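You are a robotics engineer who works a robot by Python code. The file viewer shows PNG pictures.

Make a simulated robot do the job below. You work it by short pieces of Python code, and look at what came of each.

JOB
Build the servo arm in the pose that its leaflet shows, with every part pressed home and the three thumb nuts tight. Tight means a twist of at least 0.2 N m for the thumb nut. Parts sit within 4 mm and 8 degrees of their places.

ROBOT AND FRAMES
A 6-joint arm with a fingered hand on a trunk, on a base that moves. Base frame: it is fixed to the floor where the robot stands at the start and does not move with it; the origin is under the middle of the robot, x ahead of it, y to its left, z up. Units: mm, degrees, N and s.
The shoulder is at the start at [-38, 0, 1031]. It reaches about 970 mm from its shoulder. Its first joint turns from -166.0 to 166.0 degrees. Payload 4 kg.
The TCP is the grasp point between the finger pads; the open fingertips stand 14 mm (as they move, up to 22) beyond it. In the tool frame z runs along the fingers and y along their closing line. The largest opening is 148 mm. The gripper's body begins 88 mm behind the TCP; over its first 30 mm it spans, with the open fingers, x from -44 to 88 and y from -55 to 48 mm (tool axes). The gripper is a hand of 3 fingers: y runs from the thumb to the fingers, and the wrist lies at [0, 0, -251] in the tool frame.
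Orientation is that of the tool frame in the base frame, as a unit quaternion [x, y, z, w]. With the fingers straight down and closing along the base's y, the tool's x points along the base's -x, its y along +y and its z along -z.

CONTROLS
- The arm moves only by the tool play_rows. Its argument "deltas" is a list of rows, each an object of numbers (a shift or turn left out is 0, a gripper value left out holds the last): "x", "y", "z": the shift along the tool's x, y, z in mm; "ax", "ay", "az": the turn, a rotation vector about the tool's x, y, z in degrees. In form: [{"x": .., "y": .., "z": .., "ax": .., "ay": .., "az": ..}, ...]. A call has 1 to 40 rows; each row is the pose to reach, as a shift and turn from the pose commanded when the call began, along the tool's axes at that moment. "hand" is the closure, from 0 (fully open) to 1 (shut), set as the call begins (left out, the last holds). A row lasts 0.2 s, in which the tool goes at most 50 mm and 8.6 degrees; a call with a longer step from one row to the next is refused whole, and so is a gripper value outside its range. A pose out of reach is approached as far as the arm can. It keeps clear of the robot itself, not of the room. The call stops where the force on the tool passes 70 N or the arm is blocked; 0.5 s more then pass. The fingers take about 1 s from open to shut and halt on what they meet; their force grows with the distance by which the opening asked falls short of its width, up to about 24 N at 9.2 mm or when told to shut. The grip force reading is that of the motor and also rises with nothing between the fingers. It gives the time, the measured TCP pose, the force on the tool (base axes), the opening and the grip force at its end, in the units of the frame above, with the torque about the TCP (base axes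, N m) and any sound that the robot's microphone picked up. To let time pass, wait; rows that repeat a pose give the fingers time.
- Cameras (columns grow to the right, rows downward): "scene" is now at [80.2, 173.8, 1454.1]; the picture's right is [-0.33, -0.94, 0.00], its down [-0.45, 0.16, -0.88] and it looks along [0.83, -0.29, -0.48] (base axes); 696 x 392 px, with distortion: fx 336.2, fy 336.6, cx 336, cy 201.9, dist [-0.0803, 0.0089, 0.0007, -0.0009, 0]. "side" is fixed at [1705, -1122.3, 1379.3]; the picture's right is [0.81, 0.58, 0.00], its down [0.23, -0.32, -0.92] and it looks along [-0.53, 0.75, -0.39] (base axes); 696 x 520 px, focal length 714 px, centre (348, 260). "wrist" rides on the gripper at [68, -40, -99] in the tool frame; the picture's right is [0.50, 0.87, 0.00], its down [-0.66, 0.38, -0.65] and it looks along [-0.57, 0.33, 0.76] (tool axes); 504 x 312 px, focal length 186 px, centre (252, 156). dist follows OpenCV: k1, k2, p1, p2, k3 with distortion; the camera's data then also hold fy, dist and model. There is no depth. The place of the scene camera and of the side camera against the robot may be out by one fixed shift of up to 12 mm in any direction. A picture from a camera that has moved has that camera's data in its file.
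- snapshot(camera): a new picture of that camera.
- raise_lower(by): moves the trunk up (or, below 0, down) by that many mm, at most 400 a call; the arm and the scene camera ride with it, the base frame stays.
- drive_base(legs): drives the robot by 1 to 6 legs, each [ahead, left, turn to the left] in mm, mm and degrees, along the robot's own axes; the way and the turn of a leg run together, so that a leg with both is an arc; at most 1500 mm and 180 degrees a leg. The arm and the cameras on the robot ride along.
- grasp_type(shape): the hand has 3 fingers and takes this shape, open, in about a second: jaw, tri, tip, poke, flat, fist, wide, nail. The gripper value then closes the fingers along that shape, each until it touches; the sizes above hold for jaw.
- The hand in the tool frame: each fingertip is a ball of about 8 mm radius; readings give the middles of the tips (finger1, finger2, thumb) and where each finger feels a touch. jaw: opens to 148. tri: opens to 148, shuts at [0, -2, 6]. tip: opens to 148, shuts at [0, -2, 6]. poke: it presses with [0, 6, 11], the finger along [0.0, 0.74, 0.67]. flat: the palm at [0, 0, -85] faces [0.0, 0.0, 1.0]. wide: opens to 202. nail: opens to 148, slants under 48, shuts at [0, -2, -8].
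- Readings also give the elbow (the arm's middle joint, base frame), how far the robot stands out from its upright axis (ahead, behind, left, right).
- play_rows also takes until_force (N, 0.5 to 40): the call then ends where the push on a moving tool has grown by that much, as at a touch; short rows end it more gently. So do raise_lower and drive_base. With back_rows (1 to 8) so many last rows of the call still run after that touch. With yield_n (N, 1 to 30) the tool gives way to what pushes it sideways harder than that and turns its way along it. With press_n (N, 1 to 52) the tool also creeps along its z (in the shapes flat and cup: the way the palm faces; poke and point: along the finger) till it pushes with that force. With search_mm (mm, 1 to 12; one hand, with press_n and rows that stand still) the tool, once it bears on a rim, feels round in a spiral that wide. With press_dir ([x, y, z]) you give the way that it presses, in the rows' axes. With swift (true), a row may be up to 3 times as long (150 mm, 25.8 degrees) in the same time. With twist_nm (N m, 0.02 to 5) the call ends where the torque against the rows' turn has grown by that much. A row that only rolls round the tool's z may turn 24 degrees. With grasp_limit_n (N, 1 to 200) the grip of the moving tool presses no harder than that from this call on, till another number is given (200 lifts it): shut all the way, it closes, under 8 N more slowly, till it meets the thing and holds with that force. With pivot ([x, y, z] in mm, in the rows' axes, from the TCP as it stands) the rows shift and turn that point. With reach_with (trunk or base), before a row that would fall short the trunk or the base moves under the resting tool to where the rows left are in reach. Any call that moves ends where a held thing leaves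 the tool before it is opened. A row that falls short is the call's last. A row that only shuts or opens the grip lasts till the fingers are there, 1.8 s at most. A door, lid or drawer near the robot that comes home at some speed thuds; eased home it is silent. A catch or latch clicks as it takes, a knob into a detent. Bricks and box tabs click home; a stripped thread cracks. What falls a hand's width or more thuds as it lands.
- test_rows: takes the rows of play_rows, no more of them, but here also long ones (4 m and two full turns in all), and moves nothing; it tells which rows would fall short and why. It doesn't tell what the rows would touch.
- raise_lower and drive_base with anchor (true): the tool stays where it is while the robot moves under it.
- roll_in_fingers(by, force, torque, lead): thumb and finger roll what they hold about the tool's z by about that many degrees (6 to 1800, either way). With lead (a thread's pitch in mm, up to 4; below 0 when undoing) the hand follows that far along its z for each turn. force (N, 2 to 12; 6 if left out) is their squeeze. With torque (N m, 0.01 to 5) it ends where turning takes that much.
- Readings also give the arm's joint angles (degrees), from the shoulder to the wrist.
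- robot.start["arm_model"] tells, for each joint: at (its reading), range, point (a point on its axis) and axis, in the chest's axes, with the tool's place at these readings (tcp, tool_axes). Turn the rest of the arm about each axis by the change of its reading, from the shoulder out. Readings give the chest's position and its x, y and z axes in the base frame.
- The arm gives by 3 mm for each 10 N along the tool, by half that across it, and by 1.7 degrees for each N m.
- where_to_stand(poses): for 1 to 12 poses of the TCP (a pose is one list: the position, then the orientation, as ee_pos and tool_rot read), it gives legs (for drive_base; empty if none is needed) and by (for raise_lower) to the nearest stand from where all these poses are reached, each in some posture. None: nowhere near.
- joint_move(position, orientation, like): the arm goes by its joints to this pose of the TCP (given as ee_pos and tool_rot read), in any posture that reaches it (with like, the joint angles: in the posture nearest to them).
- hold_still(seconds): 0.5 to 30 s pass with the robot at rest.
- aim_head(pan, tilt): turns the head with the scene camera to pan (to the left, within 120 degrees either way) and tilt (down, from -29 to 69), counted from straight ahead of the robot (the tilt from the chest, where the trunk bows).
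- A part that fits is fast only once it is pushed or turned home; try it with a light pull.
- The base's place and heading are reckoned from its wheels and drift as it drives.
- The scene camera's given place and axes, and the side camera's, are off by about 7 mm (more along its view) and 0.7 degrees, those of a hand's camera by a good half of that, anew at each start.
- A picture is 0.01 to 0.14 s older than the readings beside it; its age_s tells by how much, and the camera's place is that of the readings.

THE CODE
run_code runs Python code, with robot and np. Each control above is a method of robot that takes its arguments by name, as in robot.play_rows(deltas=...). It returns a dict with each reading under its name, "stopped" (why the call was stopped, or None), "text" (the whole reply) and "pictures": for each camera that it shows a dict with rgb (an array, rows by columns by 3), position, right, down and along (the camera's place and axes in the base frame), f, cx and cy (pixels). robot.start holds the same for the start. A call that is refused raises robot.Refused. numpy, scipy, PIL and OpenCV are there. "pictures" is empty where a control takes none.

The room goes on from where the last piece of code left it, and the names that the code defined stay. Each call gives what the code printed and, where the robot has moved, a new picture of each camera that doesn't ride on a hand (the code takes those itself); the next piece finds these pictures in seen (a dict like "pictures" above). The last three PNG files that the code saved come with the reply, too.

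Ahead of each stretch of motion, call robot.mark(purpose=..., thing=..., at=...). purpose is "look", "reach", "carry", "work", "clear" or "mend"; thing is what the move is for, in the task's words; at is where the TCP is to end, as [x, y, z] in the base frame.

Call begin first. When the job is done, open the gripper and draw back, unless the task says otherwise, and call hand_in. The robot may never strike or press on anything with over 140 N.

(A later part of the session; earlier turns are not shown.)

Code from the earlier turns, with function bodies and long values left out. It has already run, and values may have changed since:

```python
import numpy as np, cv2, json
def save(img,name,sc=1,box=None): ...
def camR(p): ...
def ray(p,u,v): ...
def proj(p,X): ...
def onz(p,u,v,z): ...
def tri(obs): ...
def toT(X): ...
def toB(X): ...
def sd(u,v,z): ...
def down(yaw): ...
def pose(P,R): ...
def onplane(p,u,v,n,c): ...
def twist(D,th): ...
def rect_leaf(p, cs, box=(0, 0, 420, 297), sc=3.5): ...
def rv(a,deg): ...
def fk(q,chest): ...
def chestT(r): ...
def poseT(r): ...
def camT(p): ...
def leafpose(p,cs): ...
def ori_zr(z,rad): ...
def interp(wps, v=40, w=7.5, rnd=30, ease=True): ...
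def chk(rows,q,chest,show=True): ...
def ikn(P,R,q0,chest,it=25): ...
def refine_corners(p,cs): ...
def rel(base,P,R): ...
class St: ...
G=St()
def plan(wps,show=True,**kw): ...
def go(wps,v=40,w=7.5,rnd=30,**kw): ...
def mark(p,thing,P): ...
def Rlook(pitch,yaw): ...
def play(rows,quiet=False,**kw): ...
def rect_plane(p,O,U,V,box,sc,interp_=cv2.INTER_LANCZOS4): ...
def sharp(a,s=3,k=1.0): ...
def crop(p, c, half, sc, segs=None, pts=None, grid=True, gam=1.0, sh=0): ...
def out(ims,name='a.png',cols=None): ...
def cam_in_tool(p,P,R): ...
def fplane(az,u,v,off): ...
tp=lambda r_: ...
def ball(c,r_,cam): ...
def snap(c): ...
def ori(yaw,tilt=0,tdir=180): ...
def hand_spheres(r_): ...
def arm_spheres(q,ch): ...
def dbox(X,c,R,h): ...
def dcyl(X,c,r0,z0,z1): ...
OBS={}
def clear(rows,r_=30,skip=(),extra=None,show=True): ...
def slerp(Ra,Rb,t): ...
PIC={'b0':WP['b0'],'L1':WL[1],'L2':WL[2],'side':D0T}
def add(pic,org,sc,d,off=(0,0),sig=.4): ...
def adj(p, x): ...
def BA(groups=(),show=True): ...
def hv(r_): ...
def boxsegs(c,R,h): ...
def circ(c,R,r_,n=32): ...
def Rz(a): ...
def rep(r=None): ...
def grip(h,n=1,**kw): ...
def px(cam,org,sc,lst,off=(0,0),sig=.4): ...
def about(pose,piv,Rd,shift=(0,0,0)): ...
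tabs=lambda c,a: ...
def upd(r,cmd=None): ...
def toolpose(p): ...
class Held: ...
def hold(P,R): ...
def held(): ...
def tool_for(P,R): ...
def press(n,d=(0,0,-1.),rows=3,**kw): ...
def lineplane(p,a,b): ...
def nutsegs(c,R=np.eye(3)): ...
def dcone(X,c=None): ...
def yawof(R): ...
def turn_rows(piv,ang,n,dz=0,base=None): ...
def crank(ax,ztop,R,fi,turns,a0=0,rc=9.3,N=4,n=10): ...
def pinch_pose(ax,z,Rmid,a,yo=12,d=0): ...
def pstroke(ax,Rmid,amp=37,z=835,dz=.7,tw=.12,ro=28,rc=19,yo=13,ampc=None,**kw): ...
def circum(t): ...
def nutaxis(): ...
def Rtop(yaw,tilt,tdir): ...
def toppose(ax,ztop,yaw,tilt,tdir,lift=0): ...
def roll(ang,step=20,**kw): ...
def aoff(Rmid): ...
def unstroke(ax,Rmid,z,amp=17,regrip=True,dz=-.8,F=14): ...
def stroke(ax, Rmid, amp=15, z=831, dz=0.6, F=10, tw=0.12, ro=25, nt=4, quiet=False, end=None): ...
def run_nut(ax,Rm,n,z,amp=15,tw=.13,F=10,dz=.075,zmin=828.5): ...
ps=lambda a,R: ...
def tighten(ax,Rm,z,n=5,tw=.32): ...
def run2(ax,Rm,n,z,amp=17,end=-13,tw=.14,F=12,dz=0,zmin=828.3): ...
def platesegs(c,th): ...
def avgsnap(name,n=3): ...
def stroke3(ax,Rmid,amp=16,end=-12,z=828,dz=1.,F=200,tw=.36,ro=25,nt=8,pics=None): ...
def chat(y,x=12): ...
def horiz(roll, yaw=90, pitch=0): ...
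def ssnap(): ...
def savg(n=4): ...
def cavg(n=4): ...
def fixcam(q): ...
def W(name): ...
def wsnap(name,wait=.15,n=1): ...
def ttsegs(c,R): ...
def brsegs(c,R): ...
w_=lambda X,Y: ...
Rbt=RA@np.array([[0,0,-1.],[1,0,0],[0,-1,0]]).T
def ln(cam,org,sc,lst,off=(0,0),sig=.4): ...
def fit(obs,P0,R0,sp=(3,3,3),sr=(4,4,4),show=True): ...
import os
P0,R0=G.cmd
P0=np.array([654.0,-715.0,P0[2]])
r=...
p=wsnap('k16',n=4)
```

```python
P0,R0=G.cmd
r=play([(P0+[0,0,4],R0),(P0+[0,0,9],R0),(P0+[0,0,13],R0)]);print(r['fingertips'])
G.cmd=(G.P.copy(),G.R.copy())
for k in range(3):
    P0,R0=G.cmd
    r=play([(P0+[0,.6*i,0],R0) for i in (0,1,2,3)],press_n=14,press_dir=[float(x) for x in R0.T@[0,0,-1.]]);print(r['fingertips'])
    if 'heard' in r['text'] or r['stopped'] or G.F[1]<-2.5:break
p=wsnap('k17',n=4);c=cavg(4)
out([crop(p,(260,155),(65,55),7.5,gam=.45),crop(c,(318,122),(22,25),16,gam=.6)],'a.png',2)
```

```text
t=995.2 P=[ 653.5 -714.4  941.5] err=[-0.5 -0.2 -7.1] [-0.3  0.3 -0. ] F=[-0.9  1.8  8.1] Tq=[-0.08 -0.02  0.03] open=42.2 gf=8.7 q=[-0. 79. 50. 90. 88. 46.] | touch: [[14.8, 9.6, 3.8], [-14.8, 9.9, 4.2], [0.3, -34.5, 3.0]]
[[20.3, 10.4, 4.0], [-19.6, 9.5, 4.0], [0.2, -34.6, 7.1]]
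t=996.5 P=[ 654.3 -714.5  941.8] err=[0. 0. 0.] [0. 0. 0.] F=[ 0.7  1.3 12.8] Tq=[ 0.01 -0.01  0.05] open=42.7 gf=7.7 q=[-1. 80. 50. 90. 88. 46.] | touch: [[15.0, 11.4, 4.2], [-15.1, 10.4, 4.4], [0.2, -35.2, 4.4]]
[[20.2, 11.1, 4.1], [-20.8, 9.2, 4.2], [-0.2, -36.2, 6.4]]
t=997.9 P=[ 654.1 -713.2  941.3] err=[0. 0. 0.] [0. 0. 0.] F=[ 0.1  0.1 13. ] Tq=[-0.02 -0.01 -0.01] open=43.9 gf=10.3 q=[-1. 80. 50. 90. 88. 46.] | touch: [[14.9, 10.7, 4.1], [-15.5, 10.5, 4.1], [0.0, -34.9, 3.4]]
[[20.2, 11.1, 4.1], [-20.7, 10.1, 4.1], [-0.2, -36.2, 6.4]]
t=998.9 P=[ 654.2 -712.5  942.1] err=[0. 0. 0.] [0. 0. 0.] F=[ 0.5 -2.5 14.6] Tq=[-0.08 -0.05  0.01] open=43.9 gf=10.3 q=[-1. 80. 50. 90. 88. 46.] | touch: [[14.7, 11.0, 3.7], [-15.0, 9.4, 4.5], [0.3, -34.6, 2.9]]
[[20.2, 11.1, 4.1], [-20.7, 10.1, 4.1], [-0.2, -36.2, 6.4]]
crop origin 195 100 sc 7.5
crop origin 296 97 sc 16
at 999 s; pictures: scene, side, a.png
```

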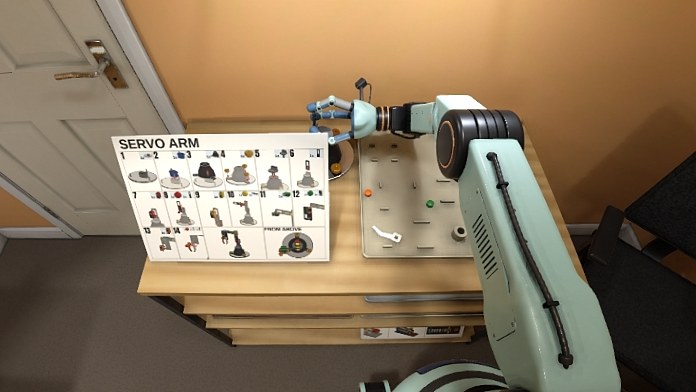

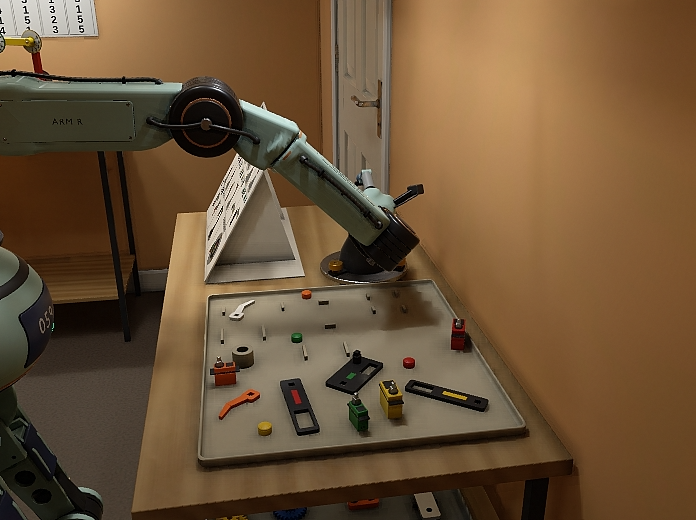

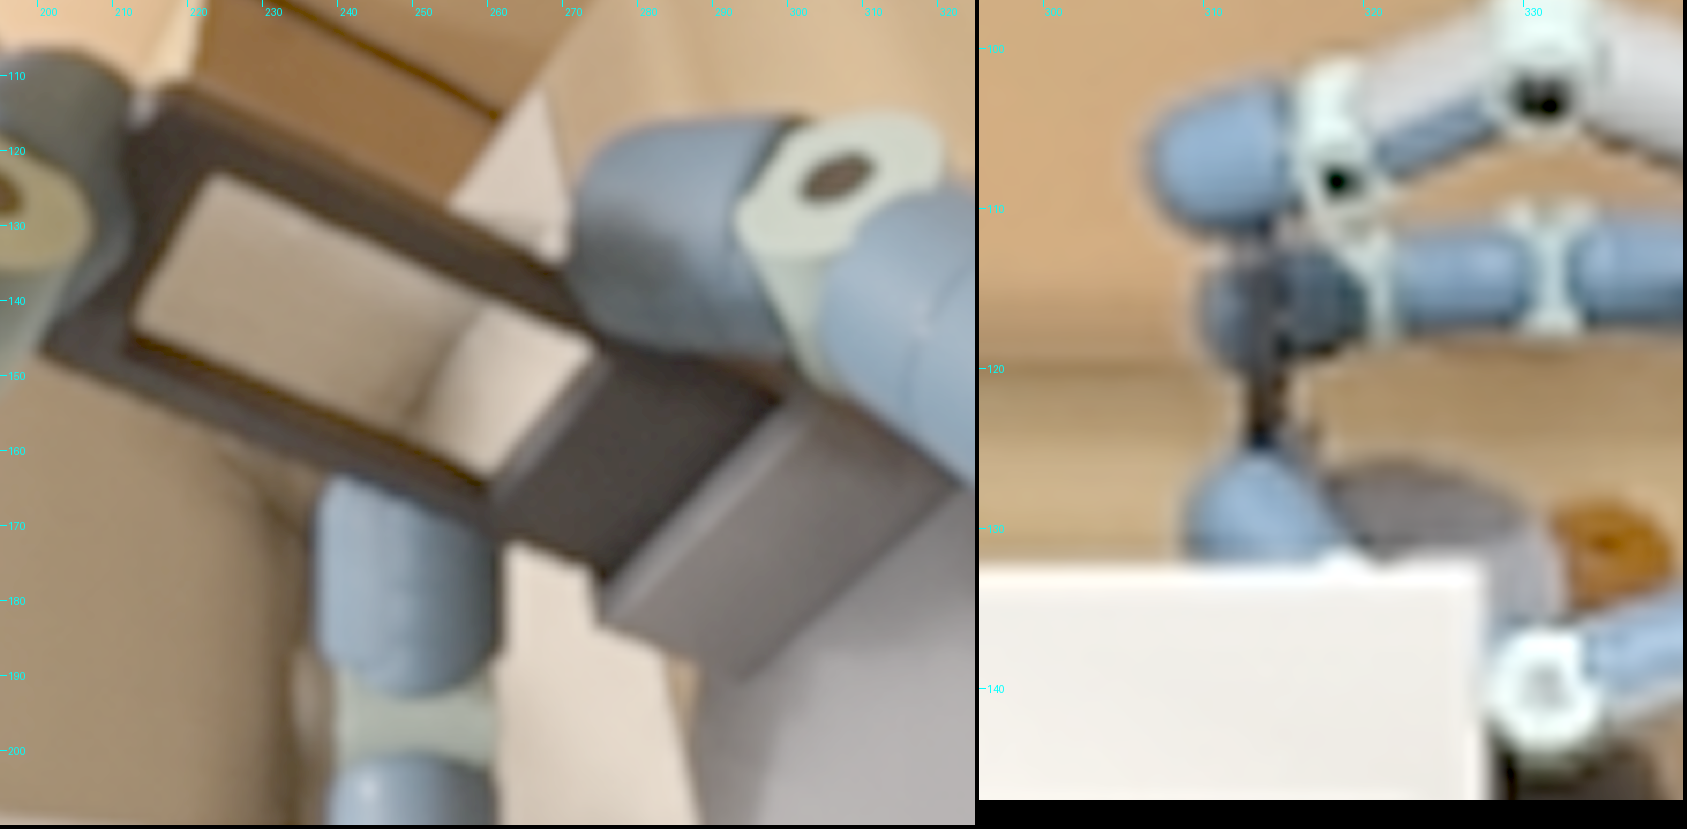

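```python
P0,R0=G.cmd;P0=np.array([654.1,-713.6,P0[2]])
r=play([(P0+[0,0,4],R0),(P0+[0,0,9],R0),(P0+[0,0,13],R0)]);print(r['fingertips'])
G.cmd=(G.P.copy(),G.R.copy())
r=grip(1,n=1,grasp_limit_n=7);G.cmd=(G.P.copy(),G.R.copy())
pa=wsnap('k18',n=2)
for dz in (3,3,3):
    P0,R0=G.cmd
    r=play([(P0+[0,0,dz/2],R0),(P0+[0,0,dz],R0)]);G.cmd=(P0+[0,0,dz],R0);print(r['fingertips'])
    if G.F[2]<-4:break
p=wsnap('k19',n=2)
out([crop(pa,(265,155),(65,55),7.5,gam=.45),crop(p,(265,155),(65,55),7.5,gam=.45)],'a.png',2)
```

```text
t=999.9 P=[ 653.9 -712.9  948.3] err=[-0.2  0.7 -6.8] [-0.4  0.4 -0.1] F=[-1.  -2.  -1.1] Tq=[-0.18  0.02  0.01] open=41.1 gf=5.3 q=[-1. 78. 52. 90. 87. 46.] | touch: [[15.0, 14.9, 4.7], [-15.1, 14.8, 4.4], [0.0, -28.6, 2.8]]
[[21.1, 15.4, 5.1], [-21.1, 15.8, 5.2], [0.1, -31.4, 6.1]]
t=1000.6 P=[ 653.3 -711.8  948.7] err=[-0.6  1.1  0.4] [ 0.3 -0.1  0. ] F=[-0.2 -1.5  0.4] Tq=[-0.06 -0.02  0.  ] open=40.8 gf=6.5 q=[-1. 78. 52. 90. 87. 46.] | mean force: [1.12, -1.21, -0.37] | touch: [[14.9, 13.5, 5.0], [-15.4, 14.1, 4.1], [-0.4, -29.3, 2.2]]
  tips [[21.3, 14.1, 4.0], [-21.3, 13.7, 3.8], [0.0, -30.4, 6.4]]
t=1001.3 P=[ 654.2 -711.3  953.7] err=[0.9 0.5 2. ] [ 0.   0.1 -0.1] F=[-0.  -0.4 -0.5] Tq=[-0.11  0.01 -0.01] open=41.0 gf=7.3 q=[-1. 78. 52. 90. 87. 46.] | touch: [[15.0, 15.1, 3.5], [-15.1, 13.9, 4.7], [0.3, -27.8, 1.8]]
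[[21.0, 14.6, 5.1], [-21.3, 13.7, 3.8], [-0.3, -30.0, 5.3]]
t=1002.0 P=[ 653.8 -711.5  955.4] err=[0.4 0.3 0.7] [ 0.   0.1 -0.1] F=[-1.  -0.6 -0.5] Tq=[-0.11  0.05  0.  ] open=41.0 gf=6.5 q=[-1. 77. 52. 90. 87. 46.] | touch: [[15.1, 13.9, 3.7], [-15.5, 13.7, 4.5], [-0.2, -28.2, 1.9]]
[[20.0, 15.2, 5.2], [-21.3, 13.7, 3.8], [-0.3, -30.0, 5.3]]
t=1002.7 P=[ 654.4 -713.2  956.3] err=[ 1.1 -1.4 -1.4] [ 0.   0.1 -0.1] F=[ 0.2 -2.2 -0.6] Tq=[-0.06 -0.03  0.03] open=41.0 gf=6.7 q=[-1. 77. 53. 90. 87. 46.] | touch: [[15.4, 14.8, 4.0], [-15.5, 13.6, 4.1], [0.4, -28.8, 1.8]]
[[20.6, 14.0, 4.9], [-21.3, 13.7, 3.8], [-0.3, -30.0, 5.3]]
crop origin 200 100 sc 7.5
crop origin 200 100 sc 7.5
at 1003 s; pictures: scene, side, a.png
```

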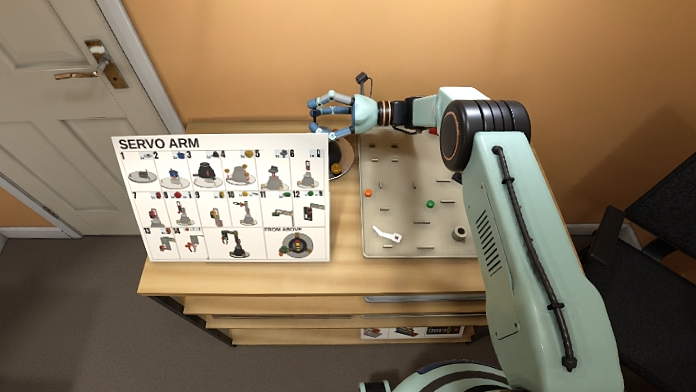

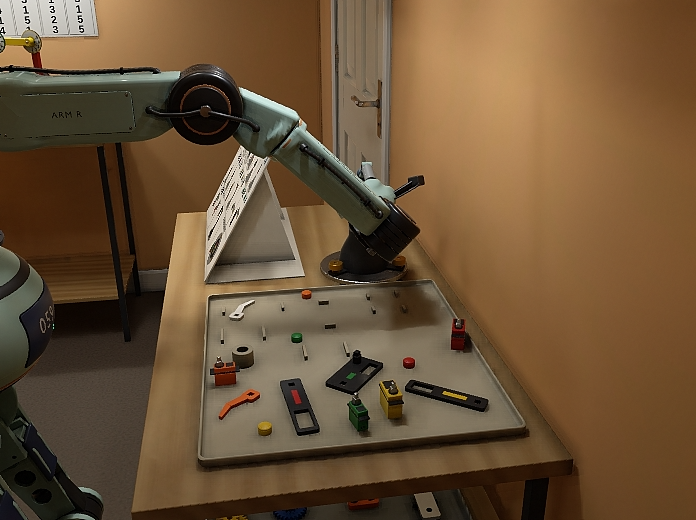

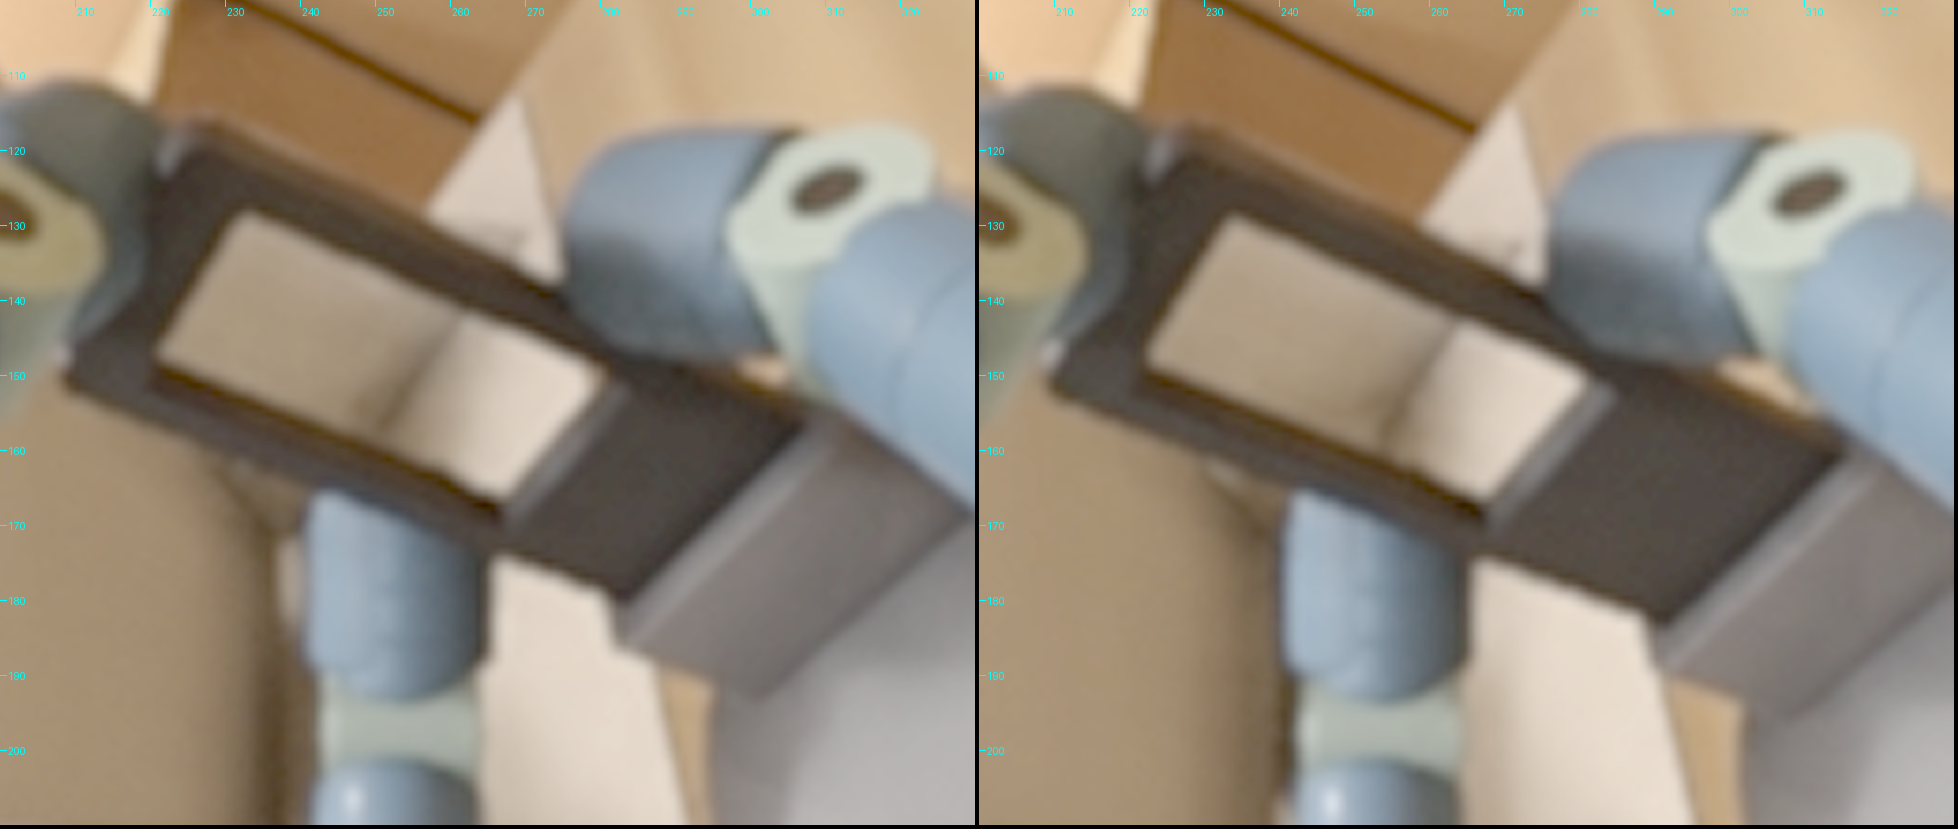

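```python
mark('mend','bracket',[651.5,-714,923])
P0,R0=G.cmd;P0=P0+[0,-1,0]
r=play([(P0-[0,0,3*k],R0) for k in (1,2,3,4)],until_force=3)
P0,R0=G.cmd
play([(P0+[0,0,.5],R0),(P0+[0,0,2],R0),(P0+[0,-6,4],R0)],hand=hv(33))
OBS['br']=lambda X:dbox(X,np.array([652.5,-710,931]),np.eye(3),np.array([14,2.5,42]))
Rd=down(-90.4)
wps=[(P0+[0,-32,10],R0),(np.array([652,-748,1000.]),slerp(R0,Rd,.4)),(np.array([651.5,-722,1005.]),slerp(R0,Rd,.85)),(np.array([651.5,-714,990.]),Rd)]
rows,e=plan(wps,v=35,w=8,rnd=15);clear(rows,33)
play(rows)
p=wsnap('k20',n=3);s=savg(3)
Pb=np.array([651.5,-710.6,970.5]);sg=brsegs(Pb,Rbt)
out([crop(p,Pb-[0,0,35],(65,65),8,gam=.45,segs=sg),crop(s,Pb-[0,0,35],(30,42),12,gam=.6,segs=sg)],'a.png',2)
```

```text
t=1004.3 P=[ 654.  -711.9  947.9] err=[0. 0. 0.] [0. 0. 0.] F=[0.8 0.1 1.9] Tq=[-0.05 -0.01 -0.02] open=41.0 gf=7.1 q=[-1. 78. 51. 90. 88. 46.] | touch: [[15.2, 14.4, 4.3], [-14.8, 14.1, 4.1], [0.3, -28.9, 2.5]] | stopped in row 4: the force on the tool changed by as much as was asked; the commanded pose now lies on the row's line, as far along as the tool got
t=1006.0 P=[ 654.6 -719.2  950.1] err=[ 0.6 -1.3 -1.8] [ 0.1  0.  -0.1] F=[ 0.3 -0.7  0.1] Tq=[-0.01  0.01  0.03] open=49.9 gf=0.1 q=[-0. 78. 52. 89. 88. 46.]
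n 13 maxerr 0.04 qmin [-22.  52.  40.  -2.  62.  45.] qmax [  2.  77.  64.  88.  89. 112.] end [-22.  60.  40.  -2.  76. 112.] maxstep [ 3.  5.  6. 10.  5.  9.]
n 13 maxerr 0.04 qmin [-22.  52.  40.  -2.  62.  45.] qmax [  2.  77.  64.  88.  89. 112.] end [-22.  60.  40.  -2.  76. 112.] maxstep [ 3.  5.  6. 10.  5.  9.]
{'cone': (44.7, 0, 17), 'tt': (19.8, 0, 18), 'br': (13.3, 0, 20)}
t=1009.2 P=[ 650.6 -713.8  991.9] err=[-0.9  0.2  1.9] [0.  0.1 0. ] F=[-0.1  0.1  0.6] Tq=[-0.01  0.01  0.  ] open=50.4 gf=0.0 q=[-22.  61.  38.  -2.  77. 112.]
crop origin 185 45 sc 8
crop origin 331 158 sc 12
at 1009 s; pictures: scene, side, a.png
```

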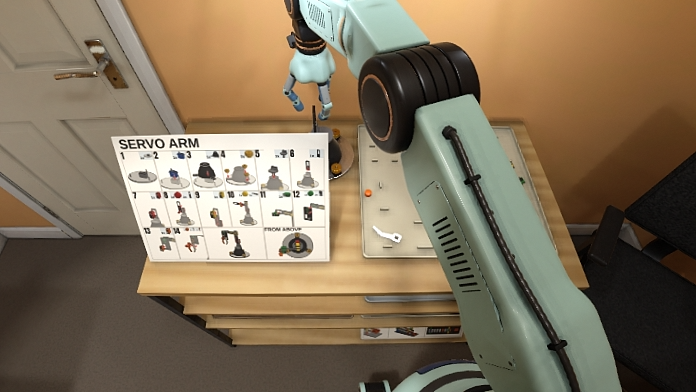

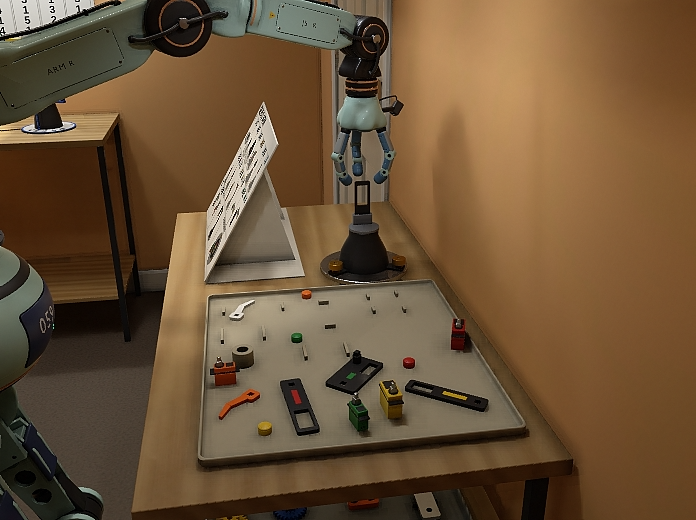

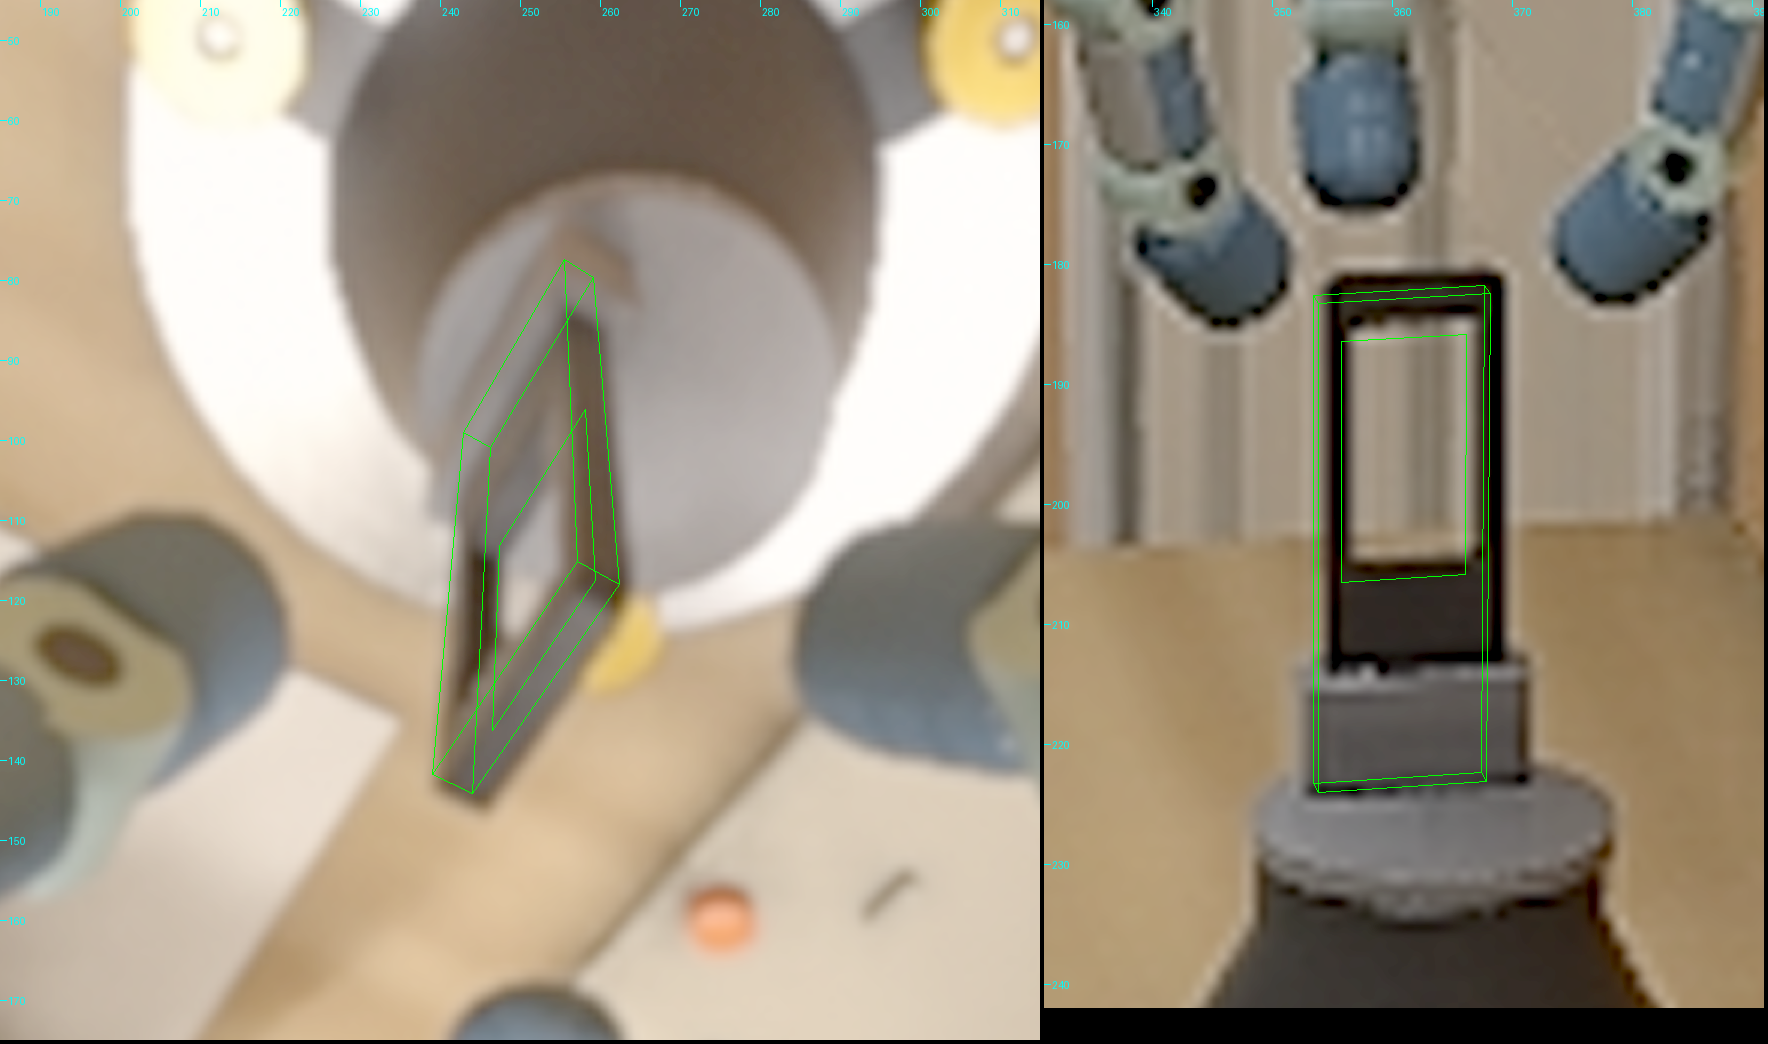

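```python
mark('work','bracket',[651.5,-705.4,986])
Pt=np.array([651.6,-705.5,990.5])
play([(G.cmd[0]+[0,2,1],Rd),(Pt+[0,-2,2],Rd),(Pt,Rd)],hand=hv(11),grasp_limit_n=200);print(G.r['fingertips'])
for i,n in enumerate((6,20,35,48)):
    r=press(n,rows=4);print(r['fingertips'])
    if 'heard' in r['text'] or r['stopped'] or np.linalg.norm(G.F[:2])>7:break
s2=savg(3)
out([crop(s,Pb-[0,0,35],(30,42),12,gam=.6),crop(s2,Pb-[0,0,35],(30,42),12,gam=.6)],'a.png',2)
```

```text
t=1010.4 P=[ 651.  -704.2  989.2] err=[-0.6  1.3 -1.3] [0.  0.1 0. ] F=[-0.1  0.8  0.2] Tq=[ 0.02  0.04 -0.03] open=7.9 gf=0.1 q=[-22.  62.  36.  -2.  78. 112.]
[[7.8, 4.7, 4.2], [-8.2, 4.8, 3.2], [-0.1, -7.8, 4.9]]
t=1011.7 P=[ 651.  -704.2  989.4] err=[0. 0. 0.] [0. 0. 0.] F=[-0.3  0.3  5.9] Tq=[-0.03 -0.01 -0.03] open=7.3 gf=0.1 q=[-22.  62.  36.  -2.  78. 113.] | mean force: [0.29, 0.02, 4.73] | touch: [[5.9, 5.0, 13.5], [-5.0, 6.5, 14.2], -]
[[8.5, 4.5, 5.0], [-9.1, 5.0, 5.2], [-0.3, -11.2, 6.0]]
t=1013.0 P=[ 650.7 -704.3  989.4] err=[0. 0. 0.] [0. 0. 0.] F=[-0.1 -0.4 19.3] Tq=[-0.09 -0.03 -0.01] open=6.6 gf=0.1 q=[-22.  62.  36.  -2.  77. 113.] | mean force: [-0.07, 0.12, 16.14] | touch: [[6.1, 5.9, 14.0], [-5.8, 5.3, 13.9], -]
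[[8.5, 4.5, 5.0], [-9.1, 5.0, 5.2], [-0.3, -11.2, 6.0]]
t=1014.1 P=[ 650.9 -704.7  989. ] err=[0. 0. 0.] [0. 0. 0.] F=[-0.2  0.5 36.4] Tq=[-0.2   0.04  0.01] open=6.9 gf=0.1 q=[-22.  62.  36.  -2.  77. 113.] | mean force: [-0.28, -0.35, 31.55] | touch: [[4.7, 5.7, 14.3], [-6.0, 6.0, 13.9], -]
[[9.4, 4.0, 5.1], [-9.3, 4.1, 5.0], [-0.3, -11.2, 6.0]]
t=1015.6 P=[ 651.1 -704.6  989.5] err=[0. 0. 0.] [0. 0. 0.] F=[-0.7  1.1 47.4] Tq=[-0.27 -0.01 -0.02] open=6.9 gf=0.1 q=[-23.  62.  37.  -2.  76. 113.] | mean force: [-0.2, 0.35, 45.88] | touch: [[5.7, 5.7, 13.6], [-6.4, 3.8, 14.0], -]
[[9.3, 5.2, 4.7], [-9.6, 5.2, 4.6], [-0.3, -11.2, 6.0]]
crop origin 331 158 sc 12
crop origin 331 158 sc 12
at 1016 s; pictures: scene, side, a.png
```

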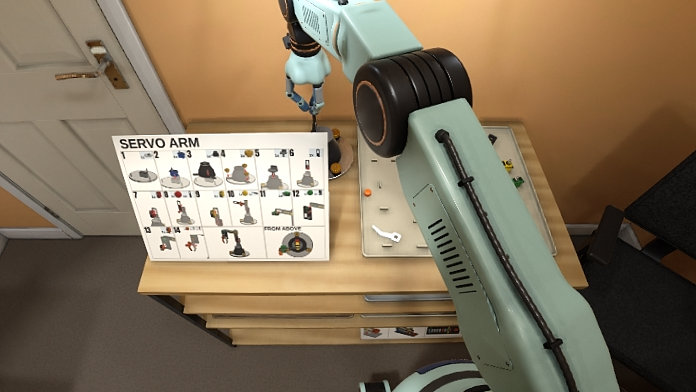

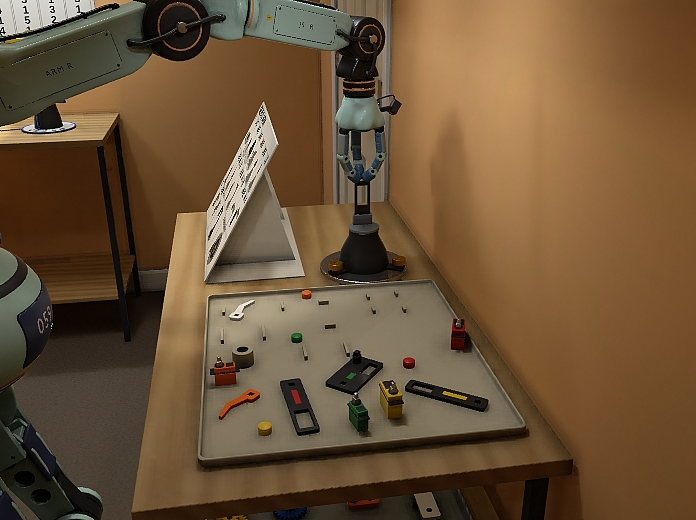

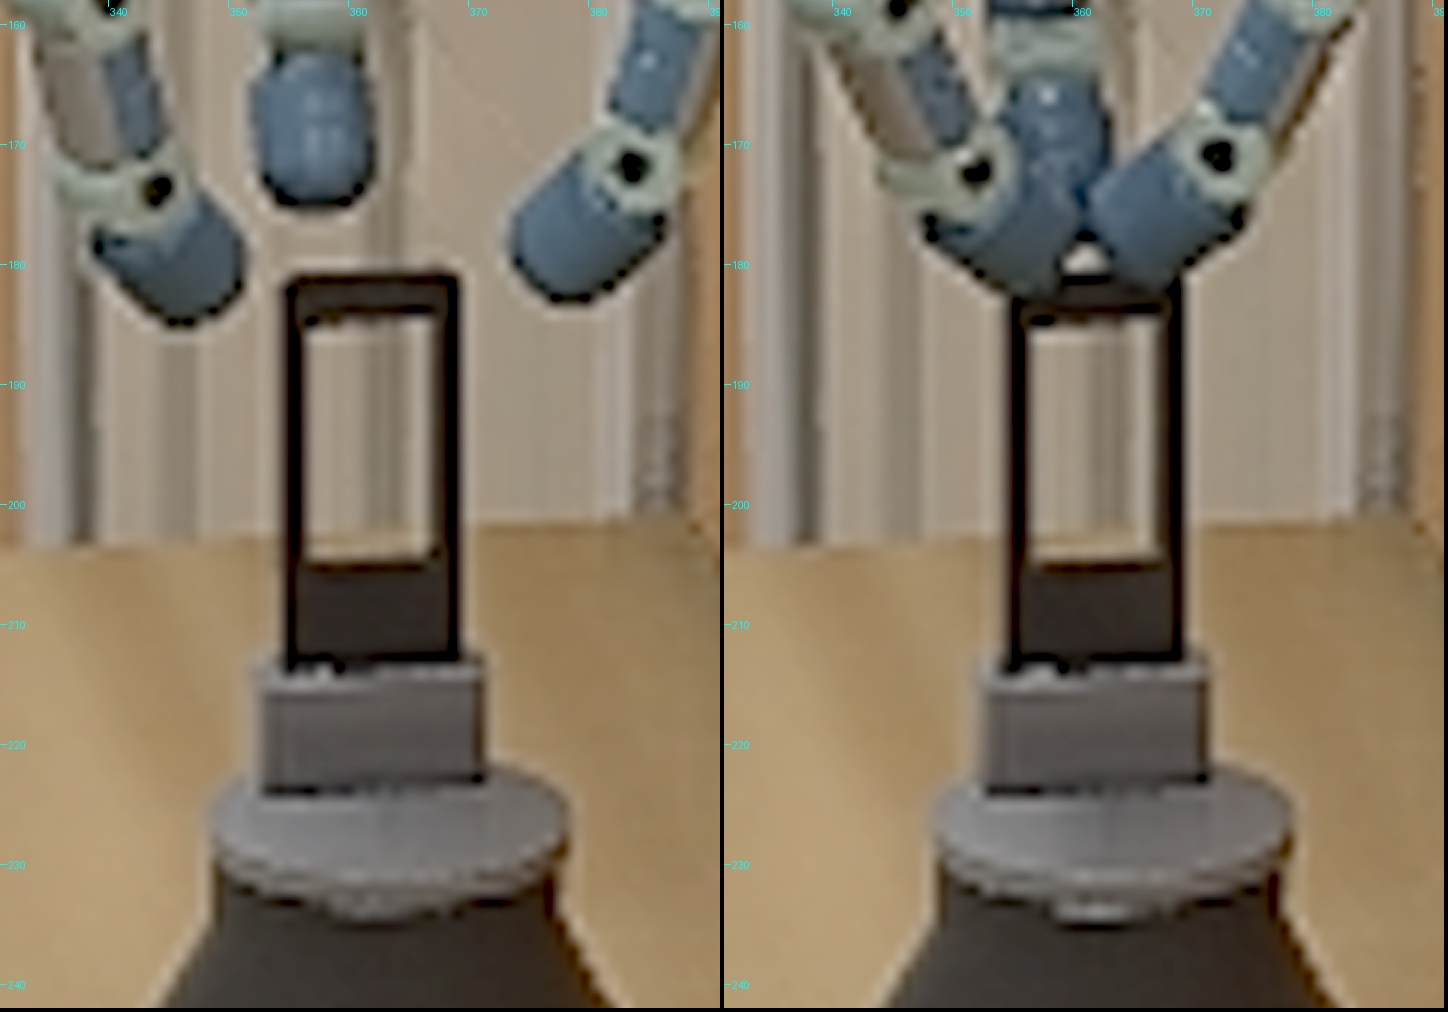

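```python
mark('mend','bracket',[651.5,-713.6,926])
P0,R0=G.cmd
# the commanded pose lies deeper than the measured one after a press
play([(P0+[0,0,10],R0),(P0+[0,0,20],R0)],quiet=True);G.cmd=(G.P.copy(),G.R.copy());print(G.P,G.F)
Pg=np.array([651.6,-713.6,926.0])
rows=interp([G.cmd,(np.array([651.6,-714.5,G.P[2]]),Rd)],v=5,ease=False)+interp([(np.array([651.6,-714.5,G.P[2]]),Rd),(Pg+[0,-.5,25],Rd),(Pg,Rd)],v=18,rnd=5)
clear(rows,24)
play(rows,hand=hv(24))
p=wsnap('k21',n=3);s=savg(3)
Pb=np.array([651.6,-710.2,975.]);sg=brsegs(Pb,Rbt)
out([crop(p,Pb-[0,0,40],(65,65),8,gam=.45,segs=sg),crop(s,Pb-[0,0,35],(30,42),12,gam=.6,segs=sg)],'a.png',2)
```

```text
[ 652.31 -703.96  993.7 ] [ 0.86  1.69 16.3 ]
n 8 maxerr 0.04 qmin [-22.  61.  35.  -2.  70. 112.] qmax [-22.  66.  40.  -2.  78. 112.] end [-22.  66.  40.  -2.  70. 112.] maxstep [0. 1. 1. 0. 2. 0.]
{'wall': (59.9, 0, 37), 'cone': (29.2, 7, 9), 'tt': (4.0, 7, 9), 'br': (6.5, 7, 9)}
t=1018.6 P=[ 651.3 -714.3  917.5] err=[-0.3 -0.7 -8.5] [-0.   0.3  0. ] F=[ 0.6 -0.9  0.5] Tq=[ 0.02  0.02 -0.03] open=32.7 gf=0.0 q=[-22.  65.  42.  -2.  69. 112.]
crop origin 183 100 sc 8
crop origin 331 156 sc 12
at 1019 s; pictures: scene, side, a.png
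```

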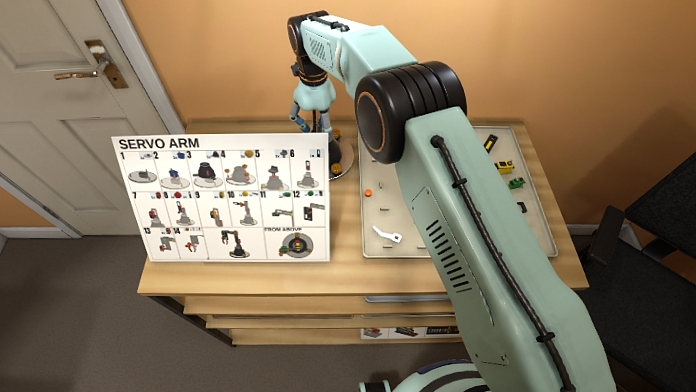

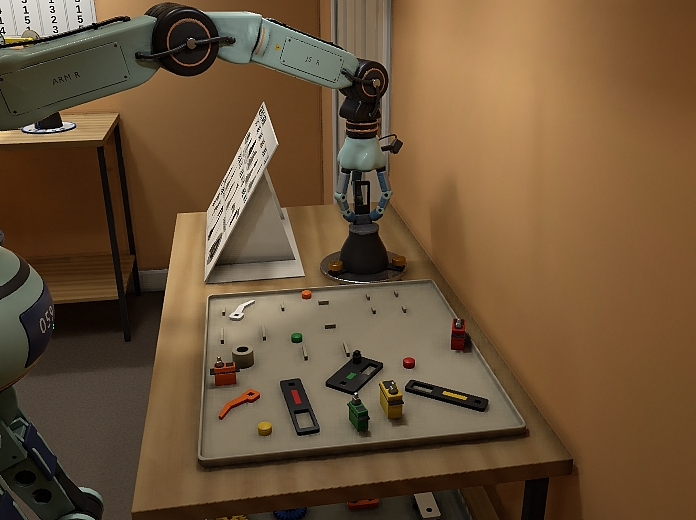

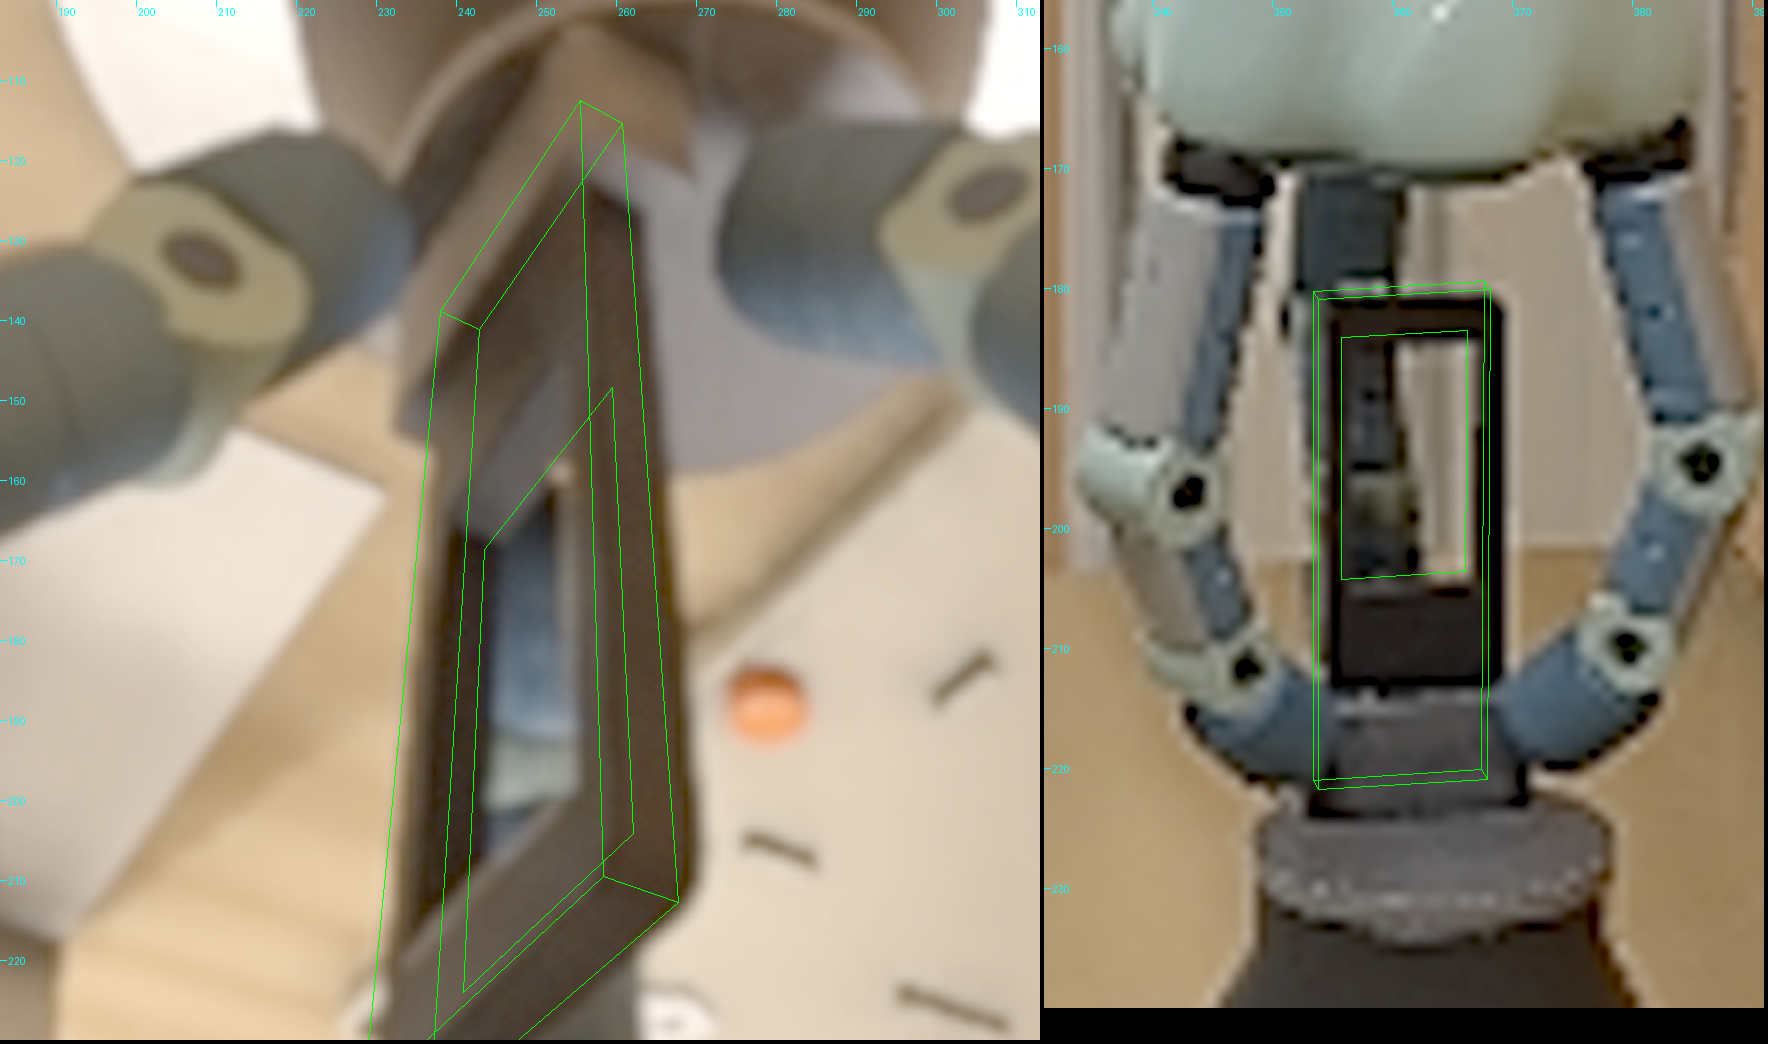

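```python
def play(rows,quiet=False,**kw):
    ds=[rel(G.cmd,P,R) for P,R in rows]
    if 'hand' in kw: kw['hand']=float(kw['hand'])
    r=robot.play_rows(deltas=ds,**kw)
    free=not any(k in kw for k in ('press_n','yield_n','reach_with','search_mm'))
    upd(r,(np.array(rows[-1][0],float),rows[-1][1]) if free else None)
    if 'press_n' in kw and not r['stopped']:
        d=G.R@np.array(kw.get('press_dir',[0,0,1.]),float);d/=np.linalg.norm(d);G.cmd=(G.P-.47*(G.F@d)*d,G.R.copy())
    if not quiet: rep()
    return r
Pg=np.array([652.0,-714.4,926.0])
play([(Pg-[0,0,3],Rd),(Pg,Rd)],hand=hv(20),quiet=True)
r=grip(1,n=1,grasp_limit_n=7)
Pb=np.array([652.2,-711.1,975.]);hold(Pb,Rbt)
P0,R0=G.cmd
r=play([(P0+[0,0,z],R0) for z in (2,6,12,19,26,31)],until_force=9);print(r['fingertips'])
p=wsnap('k22',n=3);s=savg(3);Ph,Rh=held();sg=brsegs(Ph,Rh)
out([crop(p,Ph-[0,0,40],(65,75),7,gam=.45,segs=sg),crop(s,Ph-[0,0,55],(30,42),12,gam=.6,segs=sg)],'a.png',2)
```

```text
t=1021.2 P=[ 651.8 -715.3  925.7] err=[-0.2 -0.5 -0.2] [-0.   0.1  0. ] F=[-1.1 -1.1  0.3] Tq=[ 0.02 -0.01  0.  ] open=15.2 gf=6.6 q=[-22.  65.  42.  -2.  70. 112.] | mean force: [0.22, -0.92, 0.1] | touch: [-, [-2.5, 0.8, 2.5], [0.3, -8.5, 3.6]]
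  tips [[8.1, 6.5, 3.2], [-6.4, 4.8, 2.3], [0.0, -13.9, 4.7]]
t=1023.0 P=[ 651.2 -715.1  955.5] err=[-0.8 -0.  -1.3] [-0.   0.1  0. ] F=[-0.1  0.1 -0.4] Tq=[ 0.04  0.01 -0.03] open=12.1 gf=7.0 q=[-22.  63.  41.  -2.  73. 112.] | touch: [-, [-1.2, -0.3, 4.9], [0.3, -8.9, 3.7]]
[[8.6, 3.1, 3.7], [-4.4, 4.6, 3.7], [0.4, -14.2, 5.4]]
crop origin 183 81 sc 7
crop origin 331 151 sc 12
at 1023 s; pictures: scene, side, a.png
```

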